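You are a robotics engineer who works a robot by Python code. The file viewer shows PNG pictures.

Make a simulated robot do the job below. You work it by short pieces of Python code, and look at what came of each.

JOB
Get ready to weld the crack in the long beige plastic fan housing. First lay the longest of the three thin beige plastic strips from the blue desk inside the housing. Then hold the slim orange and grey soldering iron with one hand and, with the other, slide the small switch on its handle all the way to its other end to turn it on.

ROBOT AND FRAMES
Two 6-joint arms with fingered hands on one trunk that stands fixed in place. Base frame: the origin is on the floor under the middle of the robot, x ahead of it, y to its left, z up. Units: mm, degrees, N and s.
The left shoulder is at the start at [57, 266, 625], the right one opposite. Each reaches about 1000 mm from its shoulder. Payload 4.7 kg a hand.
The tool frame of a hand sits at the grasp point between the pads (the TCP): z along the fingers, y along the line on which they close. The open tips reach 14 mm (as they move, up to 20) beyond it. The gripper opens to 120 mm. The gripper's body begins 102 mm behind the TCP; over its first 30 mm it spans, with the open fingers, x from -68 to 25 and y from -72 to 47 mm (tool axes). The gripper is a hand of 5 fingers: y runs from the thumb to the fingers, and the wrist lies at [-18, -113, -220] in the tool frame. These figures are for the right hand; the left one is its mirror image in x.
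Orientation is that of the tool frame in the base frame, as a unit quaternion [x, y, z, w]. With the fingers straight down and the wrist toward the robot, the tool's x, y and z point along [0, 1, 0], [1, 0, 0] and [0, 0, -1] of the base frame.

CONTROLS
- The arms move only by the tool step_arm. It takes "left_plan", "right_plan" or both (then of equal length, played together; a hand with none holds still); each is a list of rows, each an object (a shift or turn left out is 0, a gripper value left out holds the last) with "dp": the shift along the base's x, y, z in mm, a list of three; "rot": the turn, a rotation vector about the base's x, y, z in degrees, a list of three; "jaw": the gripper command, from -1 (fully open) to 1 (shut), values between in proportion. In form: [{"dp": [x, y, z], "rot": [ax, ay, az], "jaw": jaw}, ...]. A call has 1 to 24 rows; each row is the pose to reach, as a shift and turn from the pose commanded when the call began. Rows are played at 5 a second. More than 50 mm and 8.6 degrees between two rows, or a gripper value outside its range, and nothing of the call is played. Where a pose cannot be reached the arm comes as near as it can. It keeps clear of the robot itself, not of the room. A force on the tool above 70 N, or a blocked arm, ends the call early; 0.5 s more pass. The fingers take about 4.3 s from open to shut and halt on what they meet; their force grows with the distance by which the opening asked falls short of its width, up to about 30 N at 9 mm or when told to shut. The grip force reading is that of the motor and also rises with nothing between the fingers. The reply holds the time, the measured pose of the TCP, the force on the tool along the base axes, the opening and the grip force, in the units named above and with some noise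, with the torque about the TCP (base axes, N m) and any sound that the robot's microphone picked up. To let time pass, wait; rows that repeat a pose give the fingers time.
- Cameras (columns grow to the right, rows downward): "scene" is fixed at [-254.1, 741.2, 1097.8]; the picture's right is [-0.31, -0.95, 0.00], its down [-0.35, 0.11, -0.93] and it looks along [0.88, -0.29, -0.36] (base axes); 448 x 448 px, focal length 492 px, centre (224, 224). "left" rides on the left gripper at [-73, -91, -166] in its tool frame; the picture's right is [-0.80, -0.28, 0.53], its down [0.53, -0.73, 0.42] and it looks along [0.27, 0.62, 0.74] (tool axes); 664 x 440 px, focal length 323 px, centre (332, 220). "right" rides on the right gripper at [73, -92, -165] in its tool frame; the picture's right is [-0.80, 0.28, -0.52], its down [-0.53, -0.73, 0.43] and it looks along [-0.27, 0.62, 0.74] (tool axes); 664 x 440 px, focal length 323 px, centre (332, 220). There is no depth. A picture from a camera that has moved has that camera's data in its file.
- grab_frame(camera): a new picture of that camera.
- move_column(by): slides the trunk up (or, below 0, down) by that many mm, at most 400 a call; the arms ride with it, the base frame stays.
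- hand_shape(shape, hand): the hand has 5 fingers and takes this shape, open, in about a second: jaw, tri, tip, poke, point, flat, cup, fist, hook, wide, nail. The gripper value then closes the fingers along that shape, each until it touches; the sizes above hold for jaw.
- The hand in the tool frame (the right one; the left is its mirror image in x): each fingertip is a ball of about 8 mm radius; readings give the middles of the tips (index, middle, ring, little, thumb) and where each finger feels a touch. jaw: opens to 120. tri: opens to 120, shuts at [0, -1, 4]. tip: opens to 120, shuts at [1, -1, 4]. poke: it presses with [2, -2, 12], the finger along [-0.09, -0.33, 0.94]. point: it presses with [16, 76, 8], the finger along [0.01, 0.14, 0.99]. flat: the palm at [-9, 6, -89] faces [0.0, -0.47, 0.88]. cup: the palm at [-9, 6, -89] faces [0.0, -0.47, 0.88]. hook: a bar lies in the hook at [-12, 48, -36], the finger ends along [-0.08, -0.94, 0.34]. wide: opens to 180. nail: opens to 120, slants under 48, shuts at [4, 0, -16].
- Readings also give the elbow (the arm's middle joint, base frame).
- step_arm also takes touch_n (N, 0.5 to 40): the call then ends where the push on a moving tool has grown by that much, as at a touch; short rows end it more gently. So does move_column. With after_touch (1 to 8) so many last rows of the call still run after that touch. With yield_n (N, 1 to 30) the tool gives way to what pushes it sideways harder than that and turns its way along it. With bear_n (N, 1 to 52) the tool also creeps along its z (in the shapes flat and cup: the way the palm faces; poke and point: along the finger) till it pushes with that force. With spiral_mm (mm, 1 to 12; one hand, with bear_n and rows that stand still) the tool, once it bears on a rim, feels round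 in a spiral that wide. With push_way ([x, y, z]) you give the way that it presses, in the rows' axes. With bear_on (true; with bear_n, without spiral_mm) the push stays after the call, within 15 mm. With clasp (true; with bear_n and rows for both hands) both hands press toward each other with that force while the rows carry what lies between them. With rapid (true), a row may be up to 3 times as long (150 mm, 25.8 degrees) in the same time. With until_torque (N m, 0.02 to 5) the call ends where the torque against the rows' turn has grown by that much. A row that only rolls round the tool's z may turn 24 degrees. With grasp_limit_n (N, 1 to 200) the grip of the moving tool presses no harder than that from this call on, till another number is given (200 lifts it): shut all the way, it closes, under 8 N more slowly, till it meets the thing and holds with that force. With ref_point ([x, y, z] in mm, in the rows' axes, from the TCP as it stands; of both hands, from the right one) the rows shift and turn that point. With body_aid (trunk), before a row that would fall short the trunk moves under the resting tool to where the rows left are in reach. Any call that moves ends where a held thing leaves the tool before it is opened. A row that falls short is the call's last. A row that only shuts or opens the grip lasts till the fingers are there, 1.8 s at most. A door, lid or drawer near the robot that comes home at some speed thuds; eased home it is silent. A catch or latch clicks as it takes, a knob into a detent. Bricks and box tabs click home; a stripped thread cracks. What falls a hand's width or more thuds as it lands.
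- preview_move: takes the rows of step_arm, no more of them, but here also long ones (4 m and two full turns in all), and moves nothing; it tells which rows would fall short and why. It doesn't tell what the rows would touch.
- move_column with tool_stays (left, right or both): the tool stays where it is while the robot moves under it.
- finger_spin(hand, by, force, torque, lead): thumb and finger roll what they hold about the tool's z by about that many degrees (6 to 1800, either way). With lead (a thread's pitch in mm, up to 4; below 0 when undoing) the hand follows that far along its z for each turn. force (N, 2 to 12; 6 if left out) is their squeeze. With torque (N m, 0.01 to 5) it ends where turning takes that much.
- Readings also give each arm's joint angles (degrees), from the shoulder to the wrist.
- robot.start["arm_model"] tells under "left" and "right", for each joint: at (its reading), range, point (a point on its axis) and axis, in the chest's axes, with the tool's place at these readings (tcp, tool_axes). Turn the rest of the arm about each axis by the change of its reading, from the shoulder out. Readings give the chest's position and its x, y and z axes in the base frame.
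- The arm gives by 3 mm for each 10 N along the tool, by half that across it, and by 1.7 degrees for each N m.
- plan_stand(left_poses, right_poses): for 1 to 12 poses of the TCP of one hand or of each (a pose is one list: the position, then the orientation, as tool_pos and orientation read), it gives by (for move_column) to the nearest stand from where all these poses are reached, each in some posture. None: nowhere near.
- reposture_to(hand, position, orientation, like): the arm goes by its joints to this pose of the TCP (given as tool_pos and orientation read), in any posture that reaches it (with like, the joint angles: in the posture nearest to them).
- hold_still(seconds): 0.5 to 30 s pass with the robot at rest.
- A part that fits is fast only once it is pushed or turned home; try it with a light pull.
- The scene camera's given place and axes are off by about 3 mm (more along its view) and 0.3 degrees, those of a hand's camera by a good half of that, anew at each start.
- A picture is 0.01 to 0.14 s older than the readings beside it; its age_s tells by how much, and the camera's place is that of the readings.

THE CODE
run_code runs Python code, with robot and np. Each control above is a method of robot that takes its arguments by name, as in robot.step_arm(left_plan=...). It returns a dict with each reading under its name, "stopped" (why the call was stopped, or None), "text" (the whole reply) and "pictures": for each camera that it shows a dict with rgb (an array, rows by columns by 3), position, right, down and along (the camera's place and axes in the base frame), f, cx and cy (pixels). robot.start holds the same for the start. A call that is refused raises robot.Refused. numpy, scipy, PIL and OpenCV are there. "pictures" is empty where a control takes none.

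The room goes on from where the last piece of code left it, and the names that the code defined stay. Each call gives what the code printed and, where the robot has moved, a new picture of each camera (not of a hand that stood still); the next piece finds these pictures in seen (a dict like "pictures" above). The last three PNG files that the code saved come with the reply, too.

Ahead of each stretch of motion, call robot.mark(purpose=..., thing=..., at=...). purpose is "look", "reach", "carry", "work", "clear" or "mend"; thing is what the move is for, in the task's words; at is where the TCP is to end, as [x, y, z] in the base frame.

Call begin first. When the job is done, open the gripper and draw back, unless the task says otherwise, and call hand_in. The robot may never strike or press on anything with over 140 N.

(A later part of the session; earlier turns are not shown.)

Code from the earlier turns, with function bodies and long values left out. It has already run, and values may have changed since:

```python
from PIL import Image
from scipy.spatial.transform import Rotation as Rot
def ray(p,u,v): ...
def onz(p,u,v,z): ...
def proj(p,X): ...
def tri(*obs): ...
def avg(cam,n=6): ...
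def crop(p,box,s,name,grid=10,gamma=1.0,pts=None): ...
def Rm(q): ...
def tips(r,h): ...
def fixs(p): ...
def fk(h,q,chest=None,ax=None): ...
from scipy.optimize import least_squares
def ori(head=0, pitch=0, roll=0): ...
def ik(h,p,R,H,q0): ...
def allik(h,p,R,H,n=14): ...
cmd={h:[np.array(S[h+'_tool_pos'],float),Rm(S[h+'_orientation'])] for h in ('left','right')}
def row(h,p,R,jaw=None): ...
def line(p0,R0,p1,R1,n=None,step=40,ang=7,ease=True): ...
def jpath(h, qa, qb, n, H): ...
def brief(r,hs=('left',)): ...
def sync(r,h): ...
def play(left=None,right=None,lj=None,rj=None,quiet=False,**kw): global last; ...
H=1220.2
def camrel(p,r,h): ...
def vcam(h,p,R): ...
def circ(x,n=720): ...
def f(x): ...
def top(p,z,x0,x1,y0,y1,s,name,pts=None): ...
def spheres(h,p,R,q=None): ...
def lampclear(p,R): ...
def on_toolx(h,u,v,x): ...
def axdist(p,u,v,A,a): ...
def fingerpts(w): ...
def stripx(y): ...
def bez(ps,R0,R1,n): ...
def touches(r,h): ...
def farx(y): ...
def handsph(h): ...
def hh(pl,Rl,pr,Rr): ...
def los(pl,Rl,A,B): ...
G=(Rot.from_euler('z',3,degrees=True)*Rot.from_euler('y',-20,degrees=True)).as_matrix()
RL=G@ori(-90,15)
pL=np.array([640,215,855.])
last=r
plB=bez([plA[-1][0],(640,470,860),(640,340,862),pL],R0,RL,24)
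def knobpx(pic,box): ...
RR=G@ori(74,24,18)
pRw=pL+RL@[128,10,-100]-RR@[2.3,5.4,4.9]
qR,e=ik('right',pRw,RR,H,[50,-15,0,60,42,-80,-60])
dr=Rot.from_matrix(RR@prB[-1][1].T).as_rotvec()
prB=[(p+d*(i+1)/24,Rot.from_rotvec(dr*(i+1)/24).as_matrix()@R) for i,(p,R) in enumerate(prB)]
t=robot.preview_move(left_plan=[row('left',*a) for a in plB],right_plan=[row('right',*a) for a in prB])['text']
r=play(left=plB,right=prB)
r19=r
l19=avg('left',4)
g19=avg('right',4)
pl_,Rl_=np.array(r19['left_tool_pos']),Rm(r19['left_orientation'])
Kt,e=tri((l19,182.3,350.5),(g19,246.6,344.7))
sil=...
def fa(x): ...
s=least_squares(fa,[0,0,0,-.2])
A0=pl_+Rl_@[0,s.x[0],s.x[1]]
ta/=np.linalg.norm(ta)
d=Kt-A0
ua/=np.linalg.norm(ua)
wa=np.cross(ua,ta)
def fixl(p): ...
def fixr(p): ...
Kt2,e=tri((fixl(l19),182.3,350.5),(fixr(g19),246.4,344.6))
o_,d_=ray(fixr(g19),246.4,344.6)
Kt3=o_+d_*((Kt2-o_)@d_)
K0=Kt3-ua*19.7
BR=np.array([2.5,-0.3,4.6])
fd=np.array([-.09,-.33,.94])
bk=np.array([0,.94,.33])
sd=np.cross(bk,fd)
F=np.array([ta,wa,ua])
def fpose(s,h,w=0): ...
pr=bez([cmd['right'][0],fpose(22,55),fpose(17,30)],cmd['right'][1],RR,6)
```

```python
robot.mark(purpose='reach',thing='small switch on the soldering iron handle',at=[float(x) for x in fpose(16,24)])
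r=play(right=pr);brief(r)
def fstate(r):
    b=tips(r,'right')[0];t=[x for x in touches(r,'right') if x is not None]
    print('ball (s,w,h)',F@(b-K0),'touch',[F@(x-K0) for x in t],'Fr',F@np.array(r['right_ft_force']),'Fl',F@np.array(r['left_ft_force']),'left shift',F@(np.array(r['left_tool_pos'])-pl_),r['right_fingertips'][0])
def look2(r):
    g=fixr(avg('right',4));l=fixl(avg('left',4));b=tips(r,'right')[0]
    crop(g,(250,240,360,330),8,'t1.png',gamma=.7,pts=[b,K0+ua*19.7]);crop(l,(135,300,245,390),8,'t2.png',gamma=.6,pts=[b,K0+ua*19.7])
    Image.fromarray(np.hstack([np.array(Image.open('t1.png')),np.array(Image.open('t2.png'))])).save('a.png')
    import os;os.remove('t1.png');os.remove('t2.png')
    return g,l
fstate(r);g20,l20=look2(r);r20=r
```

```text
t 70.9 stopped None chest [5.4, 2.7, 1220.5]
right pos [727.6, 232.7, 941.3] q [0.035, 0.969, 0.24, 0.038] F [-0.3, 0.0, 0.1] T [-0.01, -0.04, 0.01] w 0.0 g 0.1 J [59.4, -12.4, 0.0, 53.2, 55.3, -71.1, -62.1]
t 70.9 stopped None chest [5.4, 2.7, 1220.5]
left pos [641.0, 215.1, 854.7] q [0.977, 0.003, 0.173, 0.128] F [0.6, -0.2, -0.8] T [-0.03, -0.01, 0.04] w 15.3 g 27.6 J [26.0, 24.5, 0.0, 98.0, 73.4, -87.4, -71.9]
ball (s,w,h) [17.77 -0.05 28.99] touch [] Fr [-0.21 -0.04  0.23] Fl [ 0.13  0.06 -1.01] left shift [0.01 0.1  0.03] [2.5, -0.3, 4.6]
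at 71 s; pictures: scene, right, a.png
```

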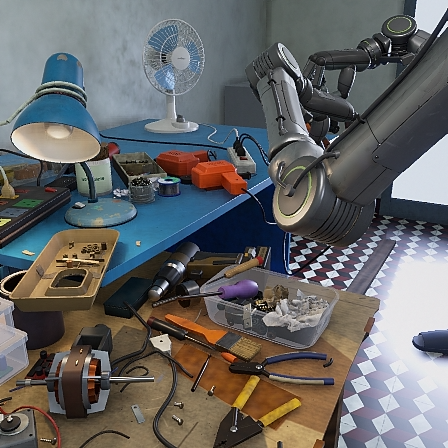

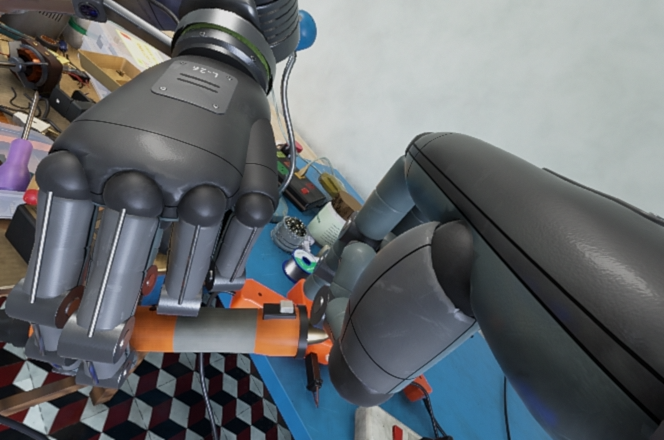

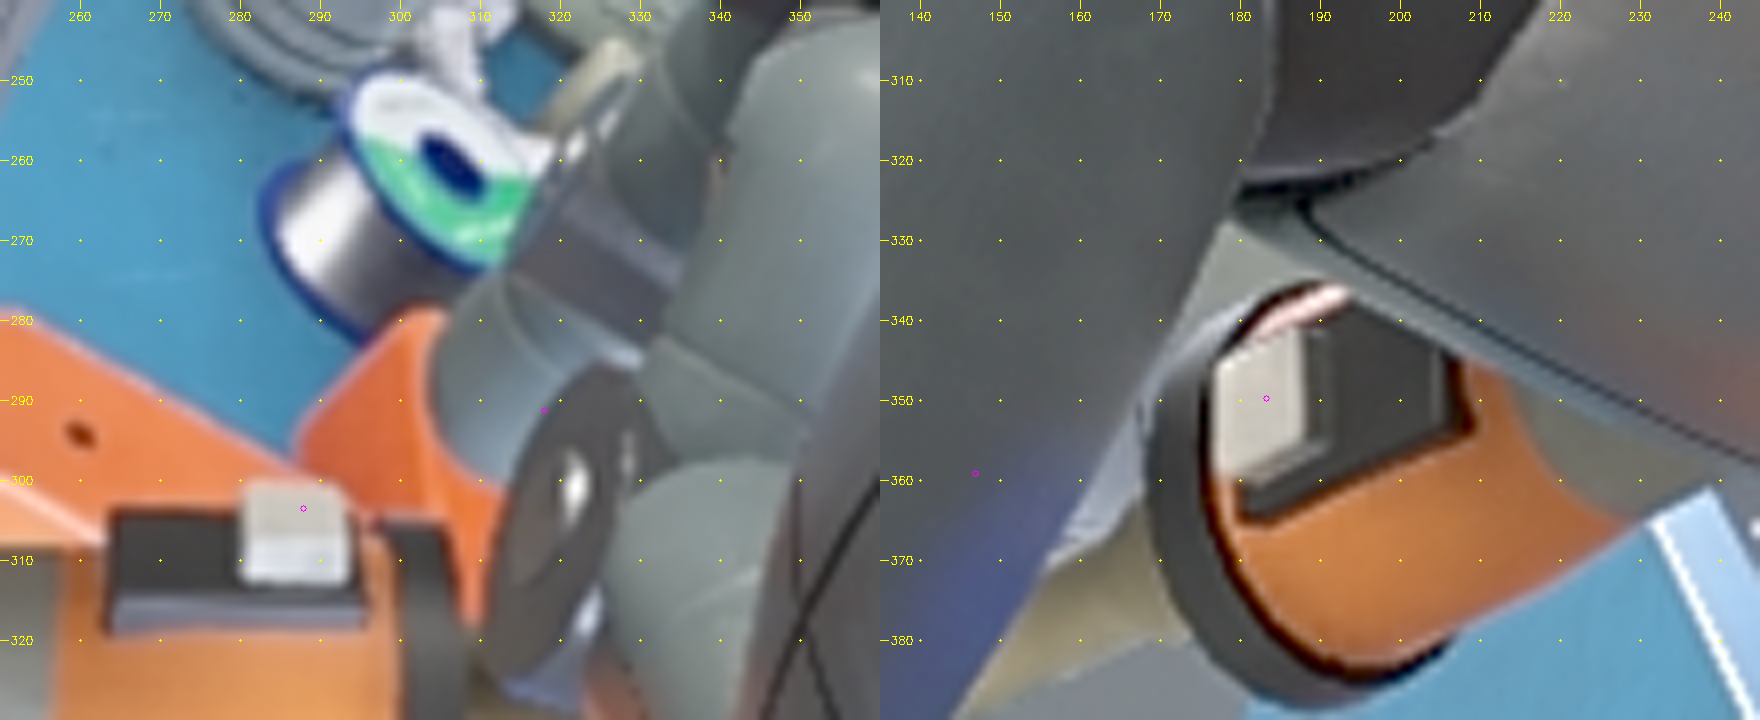

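```python
robot.mark(purpose='work',thing='small switch on the soldering iron handle',at=[float(x) for x in fpose(0,23.5)])
r=play(right=[(fpose(s,h),RR) for s,h in [(16,27),(14.5,24.5),(12.5,23.4),(10.5,23.2),(8.5,23.2),(6.5,23.2)]],touch_n=7)
fstate(r);g21,l21=look2(r);r21=r
print([l for l in r['text'].split('\n') if 'sound' in l or 'click' in l or 'heard' in l])
```

```text
t 72.8 stopped None chest [5.4, 2.7, 1220.5]
right pos [720.6, 230.3, 930.8] q [0.035, 0.97, 0.239, 0.039] F [0.2, 0.8, 0.3] T [0.0, 0.01, -0.01] w 0.0 g 0.1 J [57.6, -12.8, 0.0, 54.6, 54.5, -71.4, -62.4]
ball (s,w,h) [ 5.76 -1.09 24.19] touch [array([ 4.99, -1.39, 16.33])] Fr [0.39 0.7  0.37] Fl [-1.11  0.38 -1.76] left shift [-0.13  0.18 -0.22] [3.6, -0.7, 3.1]
[]
at 73 s; pictures: scene, right, a.png
```

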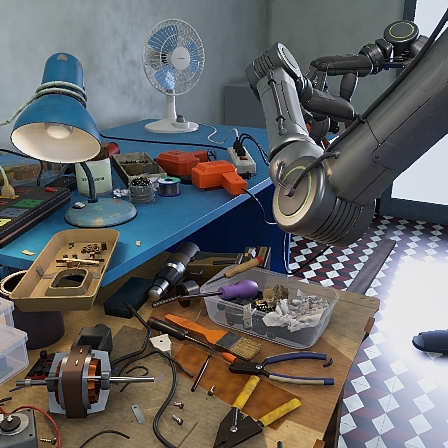

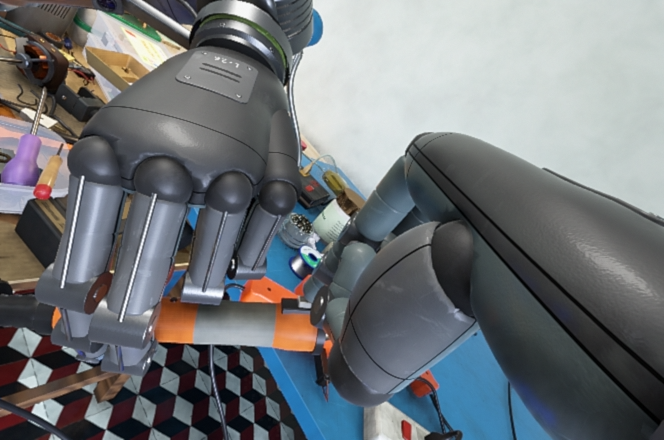

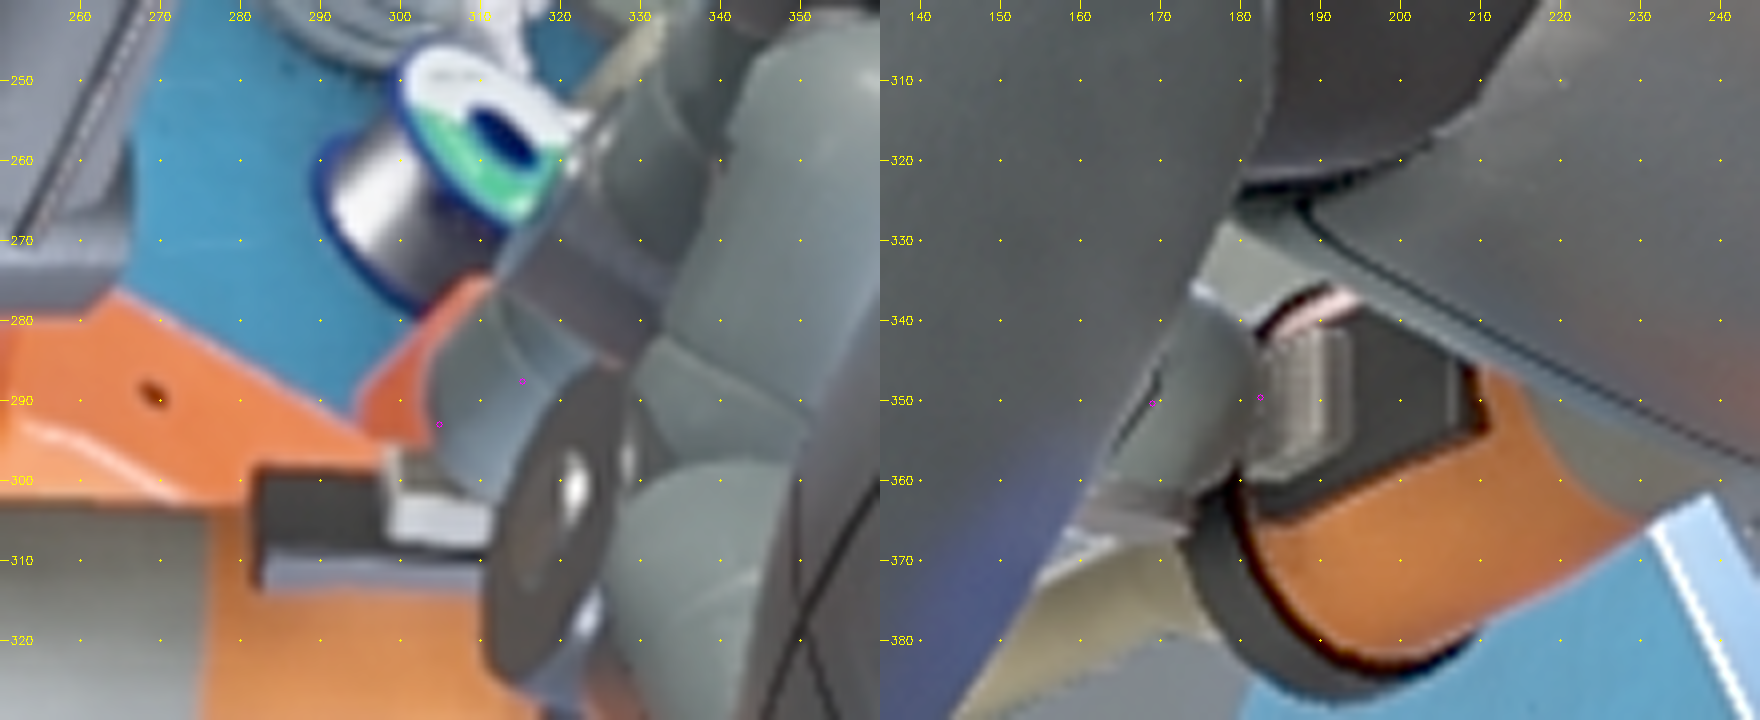

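```python
robot.mark(purpose='mend',thing='small switch on the soldering iron handle',at=[float(x) for x in fpose(14,17.5)])
r=play(right=[(fpose(s,h,0.5),RR) for s,h in [(10.5,23.4),(14.3,21.5),(14.8,19),(14.3,17.3)]],touch_n=7)
fstate(r);g22,l22=look2(r);Image.open('a.png').save('b.png')
robot.mark(purpose='work',thing='small switch on the soldering iron handle',at=[float(x) for x in fpose(0,13)])
r=play(right=[(fpose(s,17.3-(14.3-s)*0.3,0.5),RR) for s in [12.8,11.3,9.8,8.3,6.8]],touch_n=8)
fstate(r);g23,l23=look2(r);r23=r
print(r['text'][-300:])
```

```text
t 74.0 stopped None chest [5.5, 2.7, 1220.5]
right pos [730.9, 229.2, 928.7] q [0.035, 0.969, 0.24, 0.038] F [0.0, -0.1, 0.7] T [0.02, -0.01, -0.02] w 0.0 g 0.1 J [59.5, -12.0, 0.0, 50.8, 56.4, -70.0, -64.2]
ball (s,w,h) [15.16  0.46 16.87] touch [array([12.9 , -3.01,  9.52])] Fr [ 0.32 -0.29  0.56] Fl [-0.46  0.31 -0.59] left shift [-0.12  0.27 -0.2 ] [2.2, 0.7, 3.9]
t 75.7 stopped None chest [5.4, 2.6, 1220.5]
right pos [725.4, 228.5, 923.7] q [0.035, 0.969, 0.24, 0.039] F [0.6, 0.7, 2.2] T [-0.02, 0.01, -0.02] w 0.0 g 0.0 J [57.9, -12.4, 0.0, 52.8, 55.4, -70.6, -63.9]
ball (s,w,h) [ 7.57  1.71 14.2 ] touch [array([ 5.32, -0.22,  9.99])] Fr [1.64 0.09 1.73] Fl [-2.36 -0.09 -2.63] left shift [-0.37  0.1  -0.24] [2.1, 0.6, 5.2]
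.9, -12.4, 0.0, 52.8, 55.4, -70.6, -63.9]
right_elbow: [422.3, -112.3, 1007.1]
right joints allow a turn about the tool's z of: [10.0, -20.0]
trunk travel left (down, up): [-698.0, 242.0]
chest position: [5.4, 2.6, 1220.5]
chest axes: [[1.0, 0.0, -0.0048], [0.0, 1.0, -0.0018], [0.0048, 0.0018, 1.0]]
at 76 s; pictures: scene, right, b.png, a.png
```

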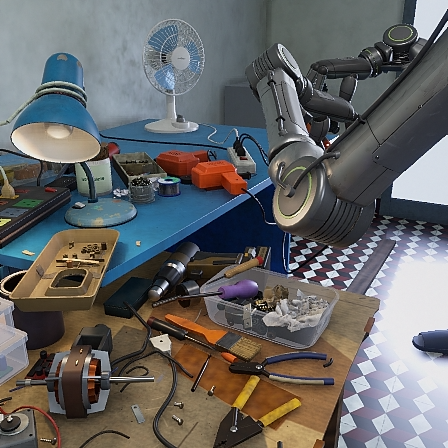

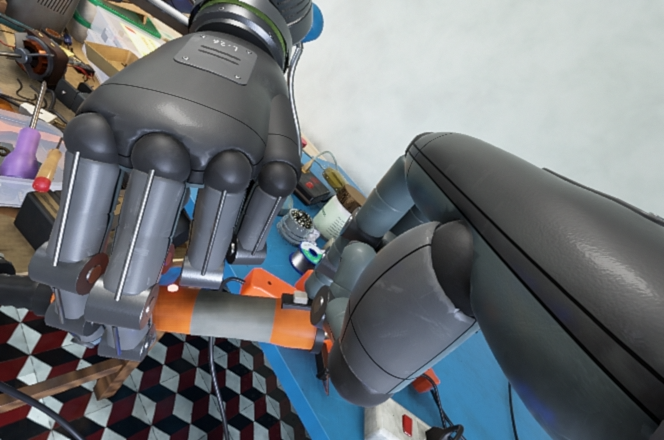

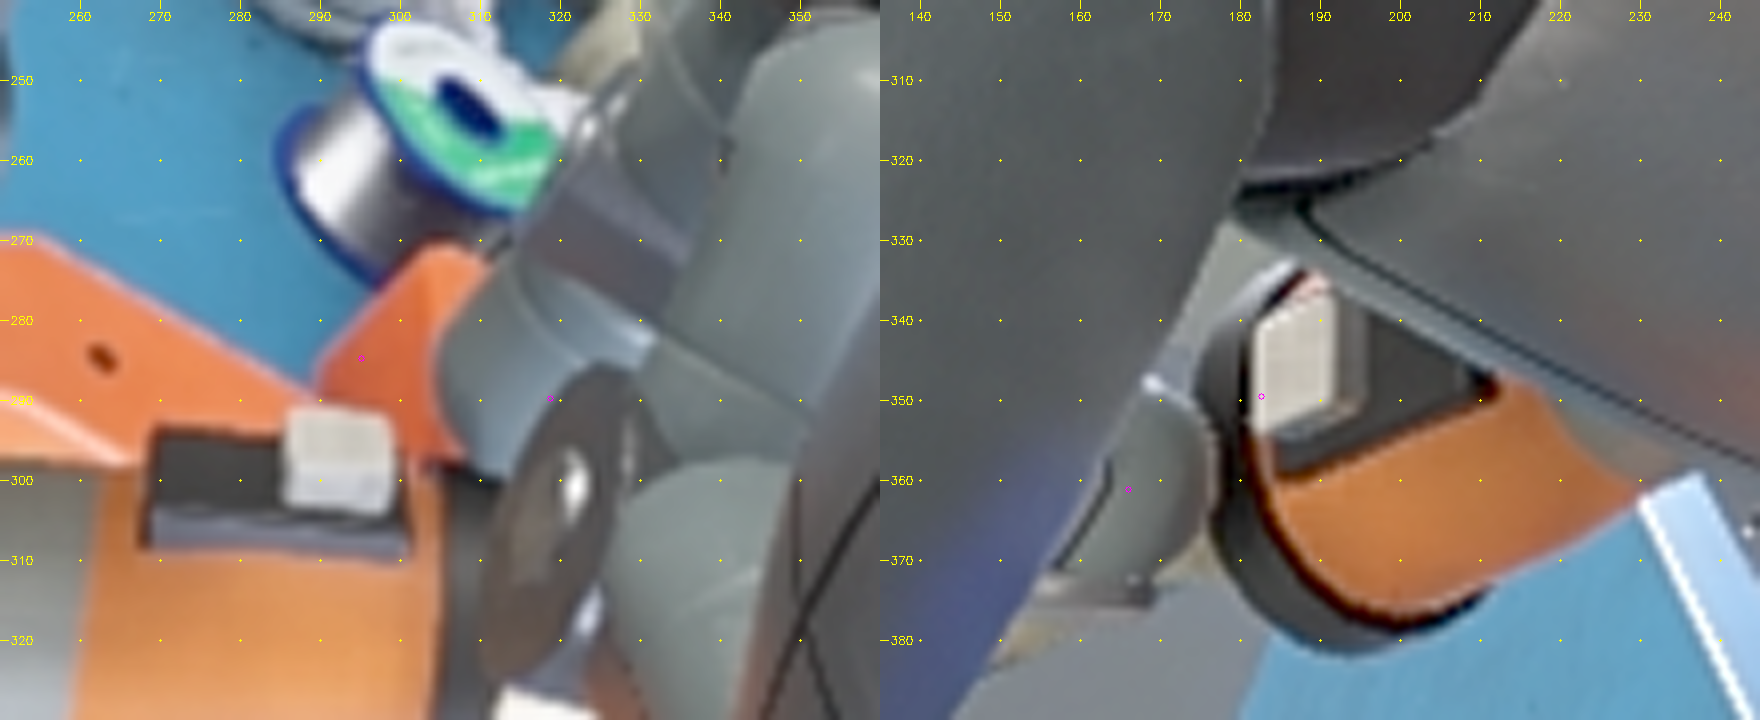

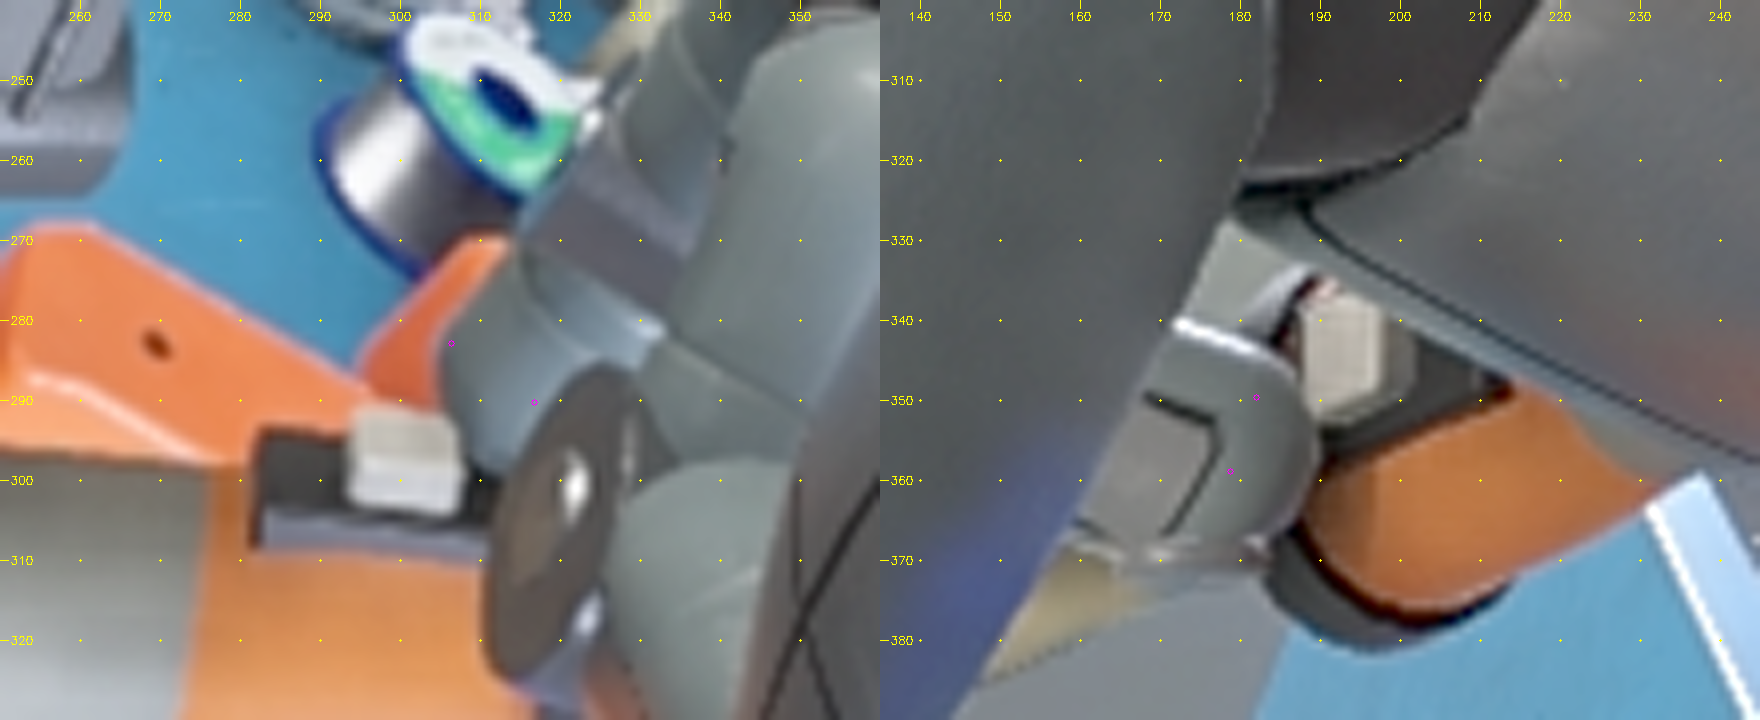

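```python
r=play(right=[(fpose(s,15.05-(6.8-s)*0.15,0.5-(6.8-s)*0.12),RR) for s in [5.3,3.8,2.3,0.8,-0.7,-2.0]],touch_n=5)
fstate(r);g24,l24=look2(r);r24=r
print(r['text'][-300:]);print(r.get('left_touch'))
```

```text
t 77.7 stopped stopped in row 6 (right hand): the force on the tool changed by as much as was asked; the commanded pose now lies on the row's line, as far along as the tool got chest [5.4, 2.7, 1220.5]
right pos [720.1, 227.4, 921.2] q [0.036, 0.969, 0.24, 0.04] F [-0.3, 2.6, 1.2] T [0.03, -0.03, 0.0] w 0.0 g 0.1 J [56.7, -12.8, 0.0, 54.7, 54.6, -71.2, -63.4]
ball (s,w,h) [-0.47 -8.28 13.68] touch [array([-2.8 , -8.24,  7.32])] Fr [0.55 2.15 1.84] Fl [-1.06 -1.4  -2.49] left shift [-0.07 -0.48  0.24] [3.2, -7.3, -0.2]
98.0, 242.0]
chest position: [5.4, 2.7, 1220.5]
chest axes: [[1.0, 0.0, -0.0048], [0.0, 1.0, -0.0018], [0.0048, 0.0018, 1.0]]
heard: click
stopped in row 6 (right hand): the force on the tool changed by as much as was asked; the commanded pose now lies on the row's line, as far along as the tool got
[[-10.0, 8.1, 2.1], [12.0, 9.2, 2.5], None, None, [0.7, -13.3, 0.5]]
at 78 s; pictures: scene, right, a.png
```

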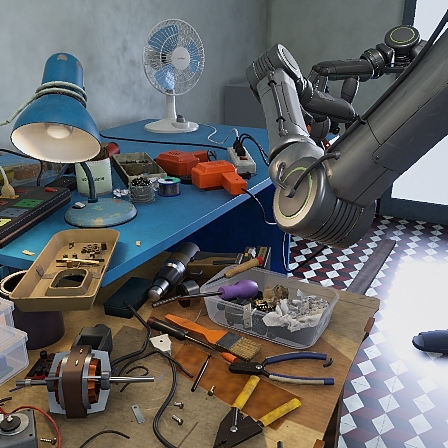

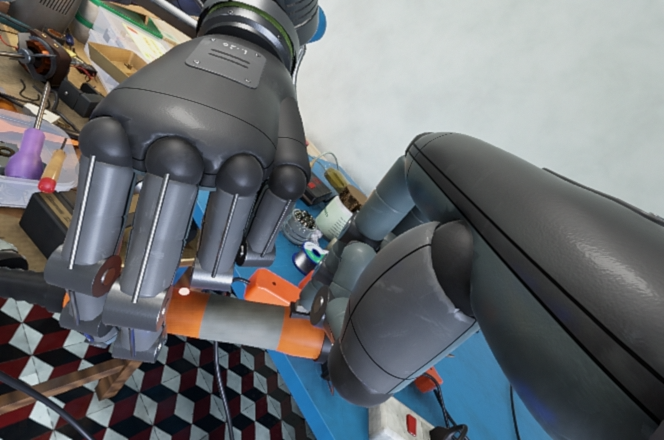

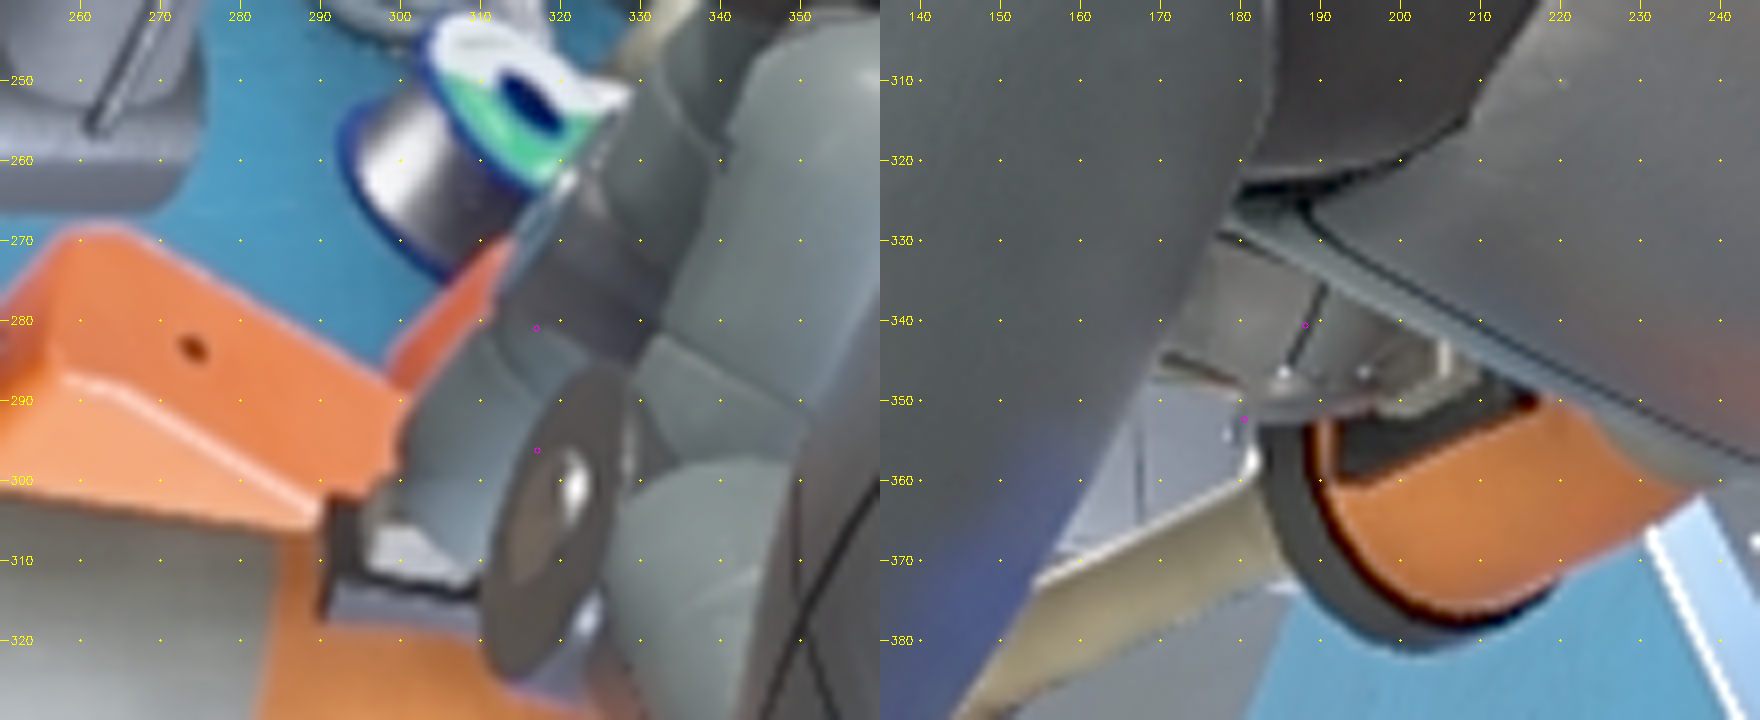

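```python
p0,R0=cmd['right']
pr=bez([p0,p0+ua*14-ta*3,p0+ua*32+ta*16],R0,R0,6)
robot.mark(purpose='clear',thing='small switch on the soldering iron handle',at=[float(x) for x in pr[-1][0]])
r=play(right=pr)
fstate(r);print(r['text'][-200:]);print(r.get('left_touch'))
g25=fixr(avg('right',8));l25=fixl(avg('left',6));r25=r
u,v=proj(g25,K0+ua*12).astype(int);print(u,v)
crop(g25,(u-40,v-22,u+30,v+28),16,'a.png',grid=5,gamma=.8)
crop(l25,(160,320,240,390),12,'b.png',gamma=.6)
```

```text
t 79.5 stopped None chest [5.4, 2.7, 1220.5]
right pos [719.6, 237.4, 955.4] q [0.036, 0.969, 0.24, 0.039] F [-0.4, -0.3, 0.4] T [-0.02, -0.01, 0.01] w 0.0 g 0.0 J [58.9, -13.2, 0.0, 56.5, 53.6, -72.5, -59.4]
ball (s,w,h) [18.55 -2.58 46.95] touch [] Fr [-0.19 -0.42  0.45] Fl [ 0.09  0.34 -1.26] left shift [-1.1   0.34 -0.1 ] [2.3, -1.4, 1.8]
turn about the tool's z of: [10.0, -30.0]
trunk travel left (down, up): [-698.0, 242.0]
chest position: [5.4, 2.7, 1220.5]
chest axes: [[1.0, 0.0, -0.0048], [0.0, 1.0, -0.0018], [0.0048, 0.0018, 1.0]]
[[-11.0, 8.2, 1.9], [10.9, 7.3, 0.4], None, None, [-1.7, -12.1, 0.0]]
283 336
at 80 s; pictures: scene, right, a.png, b.png
```

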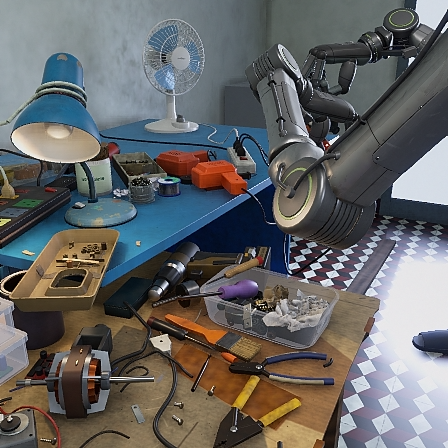

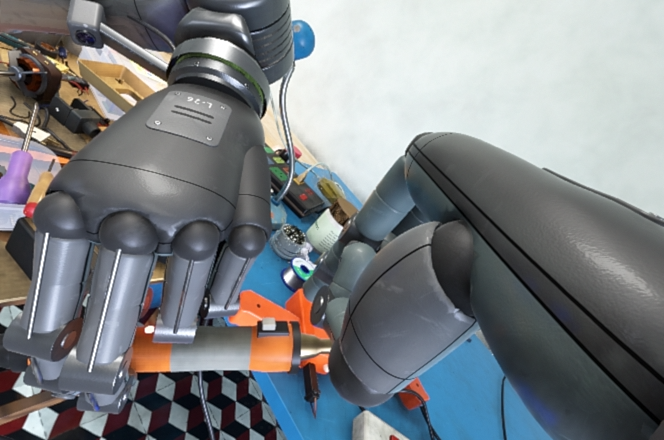

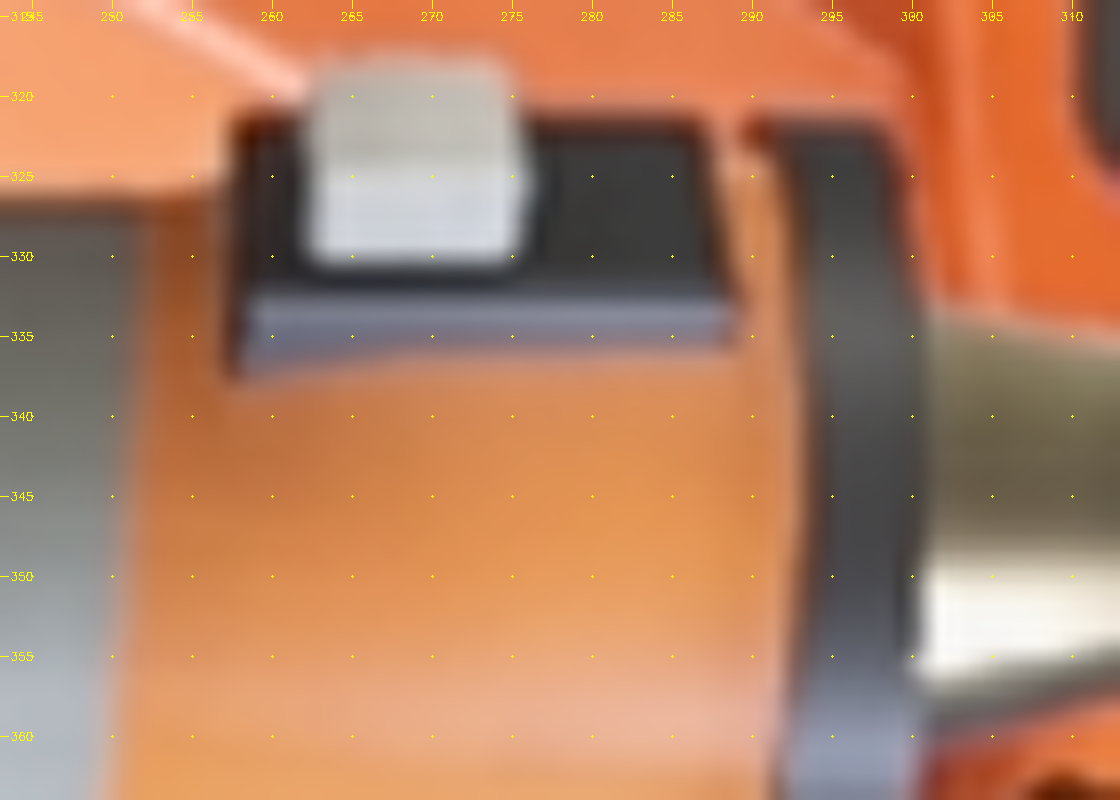

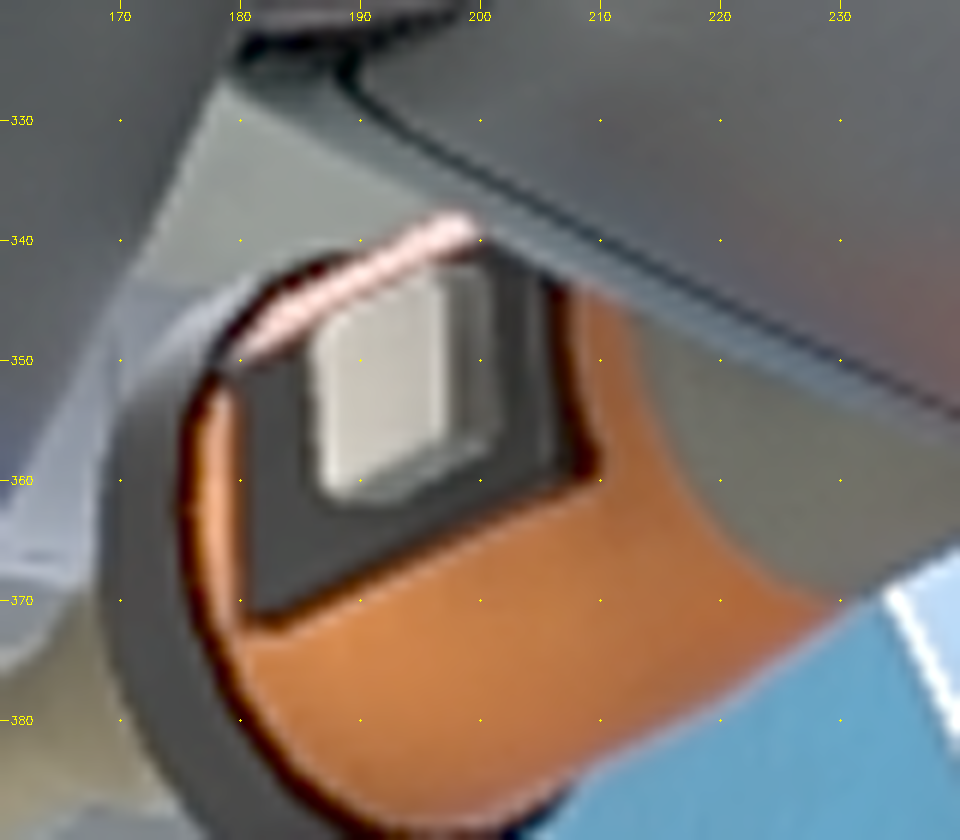

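```python
def knobframe(r,l,ul,g,ug):
    p,R=np.array(r['left_tool_pos']),Rm(r['left_orientation'])
    X,e=tri((l,*ul),(g,*ug));print('knob top',X,R.T@(X-p),e)
    return X
X=knobframe(r25,l25,(191.8,352.3),g25,(269,321.2))
print('in old frame',F@(X-K0))
Pg=A0.copy()
# turn the old frame about the grip so that the slid knob lands on the measured place
a=(K0+ua*19.7-ta*7.4)-Pg;b=X-Pg;print(np.linalg.norm(a),np.linalg.norm(b))
Q=Rot.align_vectors([b],[a])[0].as_matrix()
ta,ua,wa=Q@ta,Q@ua,Q@wa;F=np.array([ta,wa,ua]);K0=X-ua*19.7
pl_=np.array(r25['left_tool_pos']);BR=np.array(r25['right_fingertips'][0])*0.5+0.5*np.array([2.3,0,4])
print(F@(tips(r25,'right')[0]-K0),hh(pl_,Rl_,fpose(3,17),RR))
pr=bez([cmd['right'][0],fpose(17,36),fpose(15,26)],cmd['right'][1],RR,4)+[(fpose(14.5,23),RR),(fpose(14,21),RR)]
robot.mark(purpose='work',thing='small switch on the soldering iron handle',at=[float(x) for x in fpose(5,19)])
r=play(right=pr)
fstate(r);g26,l26=look2(r);r26=r
```

```text
knob top [706.59 235.35 914.9 ] [ 84.28  -6.61 -37.28] [0.84, 0.84]
in old frame [-9.24  5.63 19.85]
91.74033884225176 90.10311432632578
[ 27.39 -10.27  46.49] 14.926695087990687
t 81.4 stopped None chest [5.4, 2.7, 1220.5]
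right pos [721.8, 237.5, 924.8] q [0.035, 0.969, 0.24, 0.04] F [0.1, 0.0, 0.4] T [0.01, -0.01, 0.03] w 0.0 g 0.1 J [57.8, -13.3, 0.0, 53.1, 54.5, -70.2, -63.4]
ball (s,w,h) [14.08  2.06 20.57] touch [array([16.28, -0.4 , 13.56])] Fr [ 0.27 -0.13  0.28] Fl [-1.54  1.49 -1.71] left shift [-0.09  0.06 -0.17] [3.7, 0.2, 3.6]
at 81 s; pictures: scene, right, a.png
```

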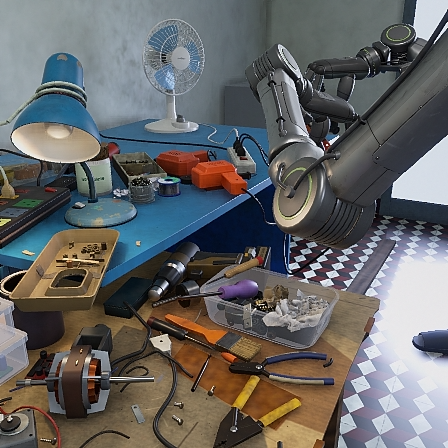

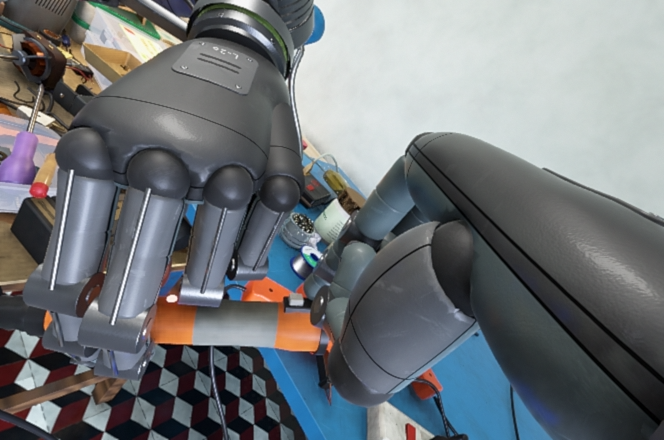

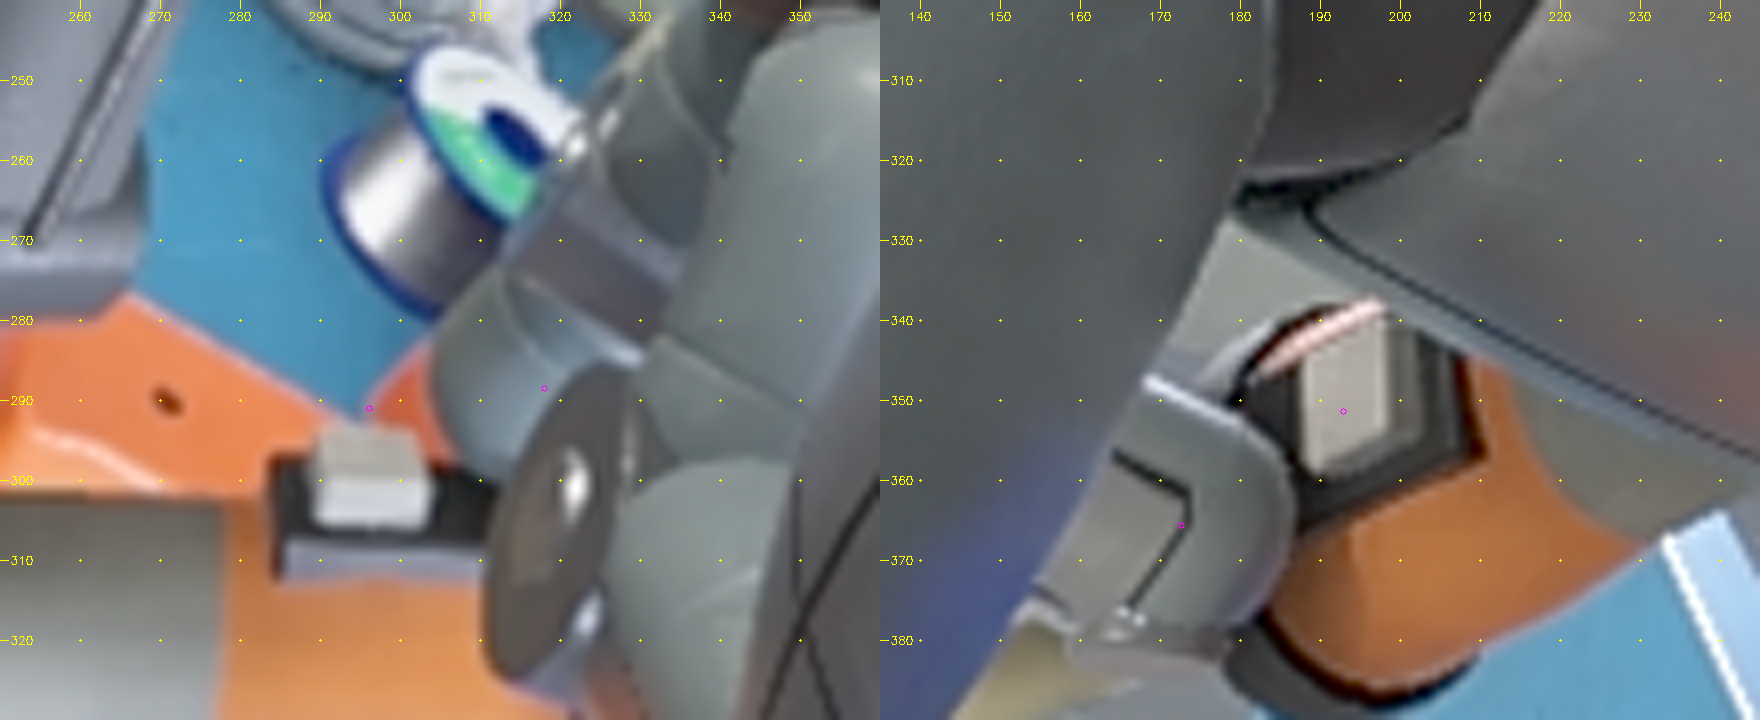

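```python
r=play(right=[(fpose(s,21-(14-s)*0.35,-min(1.5,(14-s)*0.7)),RR) for s in [12.8,11.5,10.2,9,7.8,6.6,5.5]],touch_n=10)
fstate(r);g27,l27=look2(r);r27=r
print(r['text'][-200:]);print(r.get('left_touch'))
```

```text
t 83.4 stopped None chest [5.3, 2.7, 1220.5]
right pos [714.9, 232.4, 920.6] q [0.035, 0.969, 0.241, 0.04] F [2.1, 0.2, 2.8] T [-0.02, -0.01, -0.01] w 0.0 g 0.1 J [56.2, -13.6, 0.0, 55.5, 53.7, -71.0, -63.0]
ball (s,w,h) [ 8.13  2.25 19.92] touch [array([ 2.44, -0.48, 16.5 ])] Fr [ 3.16 -0.69  1.35] Fl [-4.96  1.   -2.52] left shift [-0.87  0.25  0.7 ] [2.0, 4.4, 5.0]
 turn about the tool's z of: [0.0, -30.0]
trunk travel left (down, up): [-698.0, 242.0]
chest position: [5.3, 2.7, 1220.5]
chest axes: [[1.0, 0.0, -0.0048], [0.0, 1.0, -0.0018], [0.0048, 0.0018, 1.0]]
[[-10.6, 8.0, 1.9], [11.0, 7.4, 0.5], None, None, [-1.5, -13.3, 0.6]]
at 83 s; pictures: scene, right, a.png
```

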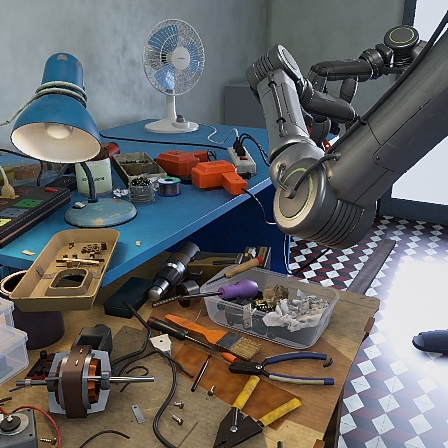

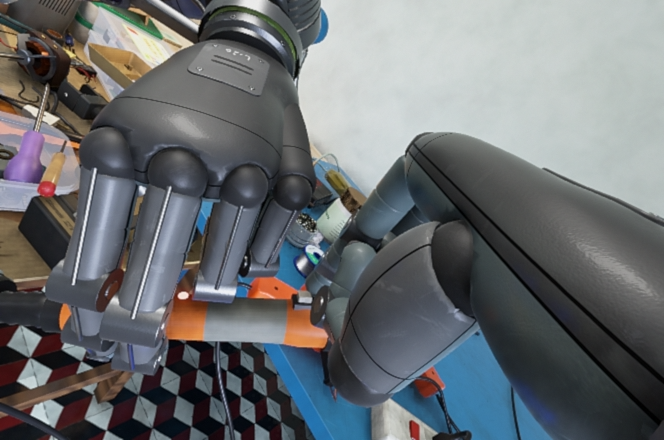

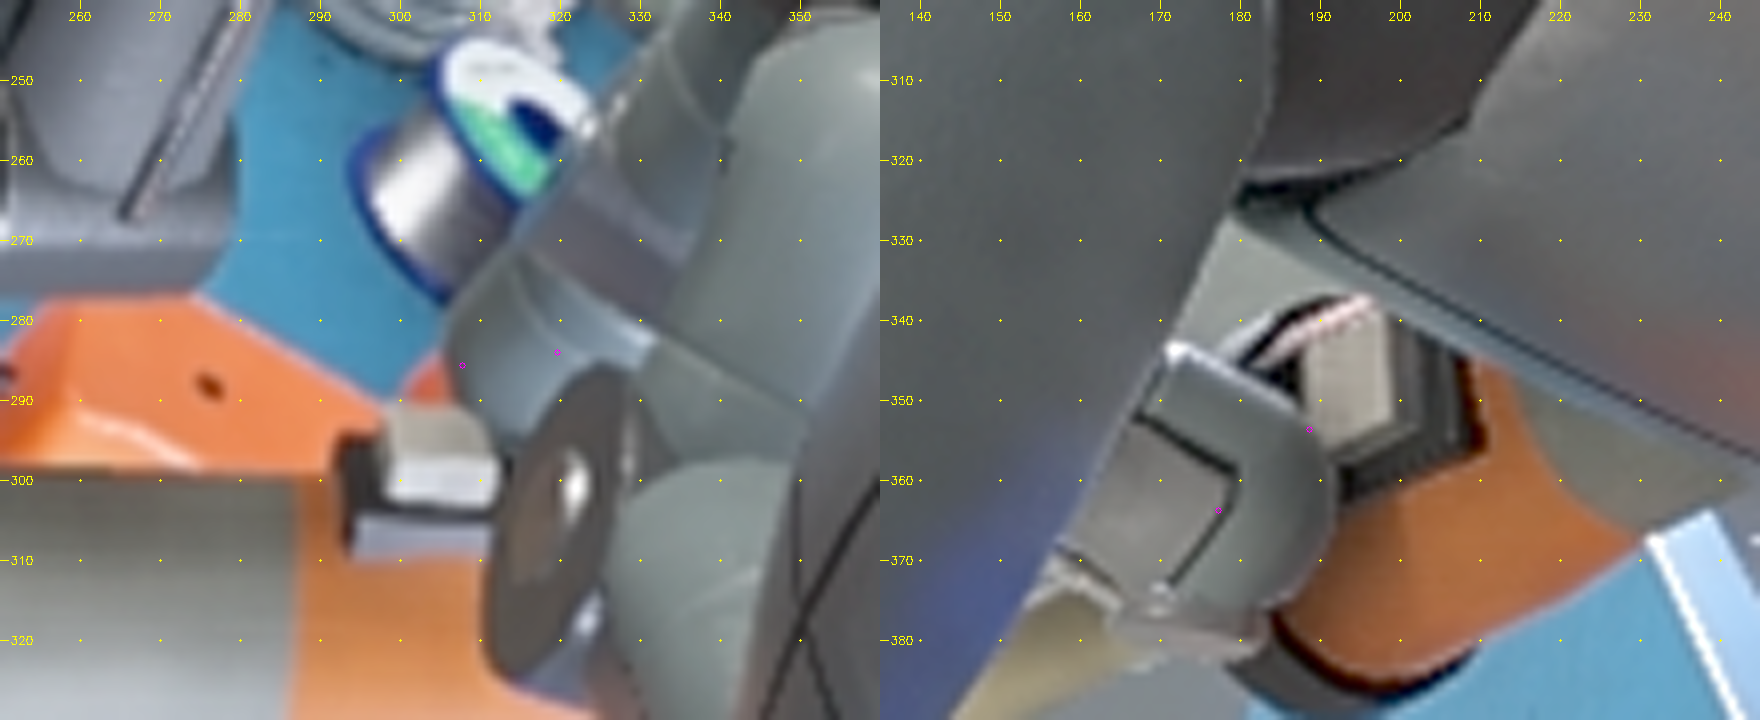

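```python
r=play(right=[(fpose(4.4,17.7,-2.2),RR),(fpose(3.2,17.4,-3),RR)],touch_n=8)
fstate(r);g28,l28=look2(r);r28=r
print(r['text'][-120:])
ims=[]
for g,b in ((g26,(275,285,320,320)),(g27,(284,282,329,317)),(g28,(284,282,329,317))):
    crop(g,b,11,'t.png',grid=5,gamma=.8);ims.append(np.array(Image.open('t.png')))
import os;os.remove('t.png');Image.fromarray(np.hstack(ims)).save('b.png')
```

```text
t 84.5 stopped None chest [5.3, 2.7, 1220.5]
right pos [713.0, 231.0, 919.5] q [0.036, 0.97, 0.239, 0.04] F [-0.2, -0.1, -0.4] T [0.01, -0.01, -0.01] w 0.0 g 0.1 J [55.5, -13.7, 0.0, 56.2, 53.3, -71.5, -62.9]
ball (s,w,h) [ 3.07 -3.5  17.78] touch [array([  3.89, -12.38,  18.44])] Fr [-0.38  0.03 -0.26] Fl [-0.92 -0.98 -2.28] left shift [-0.05 -0.7   1.33] [3.1, -1.0, 3.4]
 242.0]
chest position: [5.3, 2.7, 1220.5]
chest axes: [[1.0, 0.0, -0.0047], [0.0, 1.0, -0.0018], [0.0047, 0.0018, 1.0]]
at 85 s; pictures: scene, right, a.png, b.png
```

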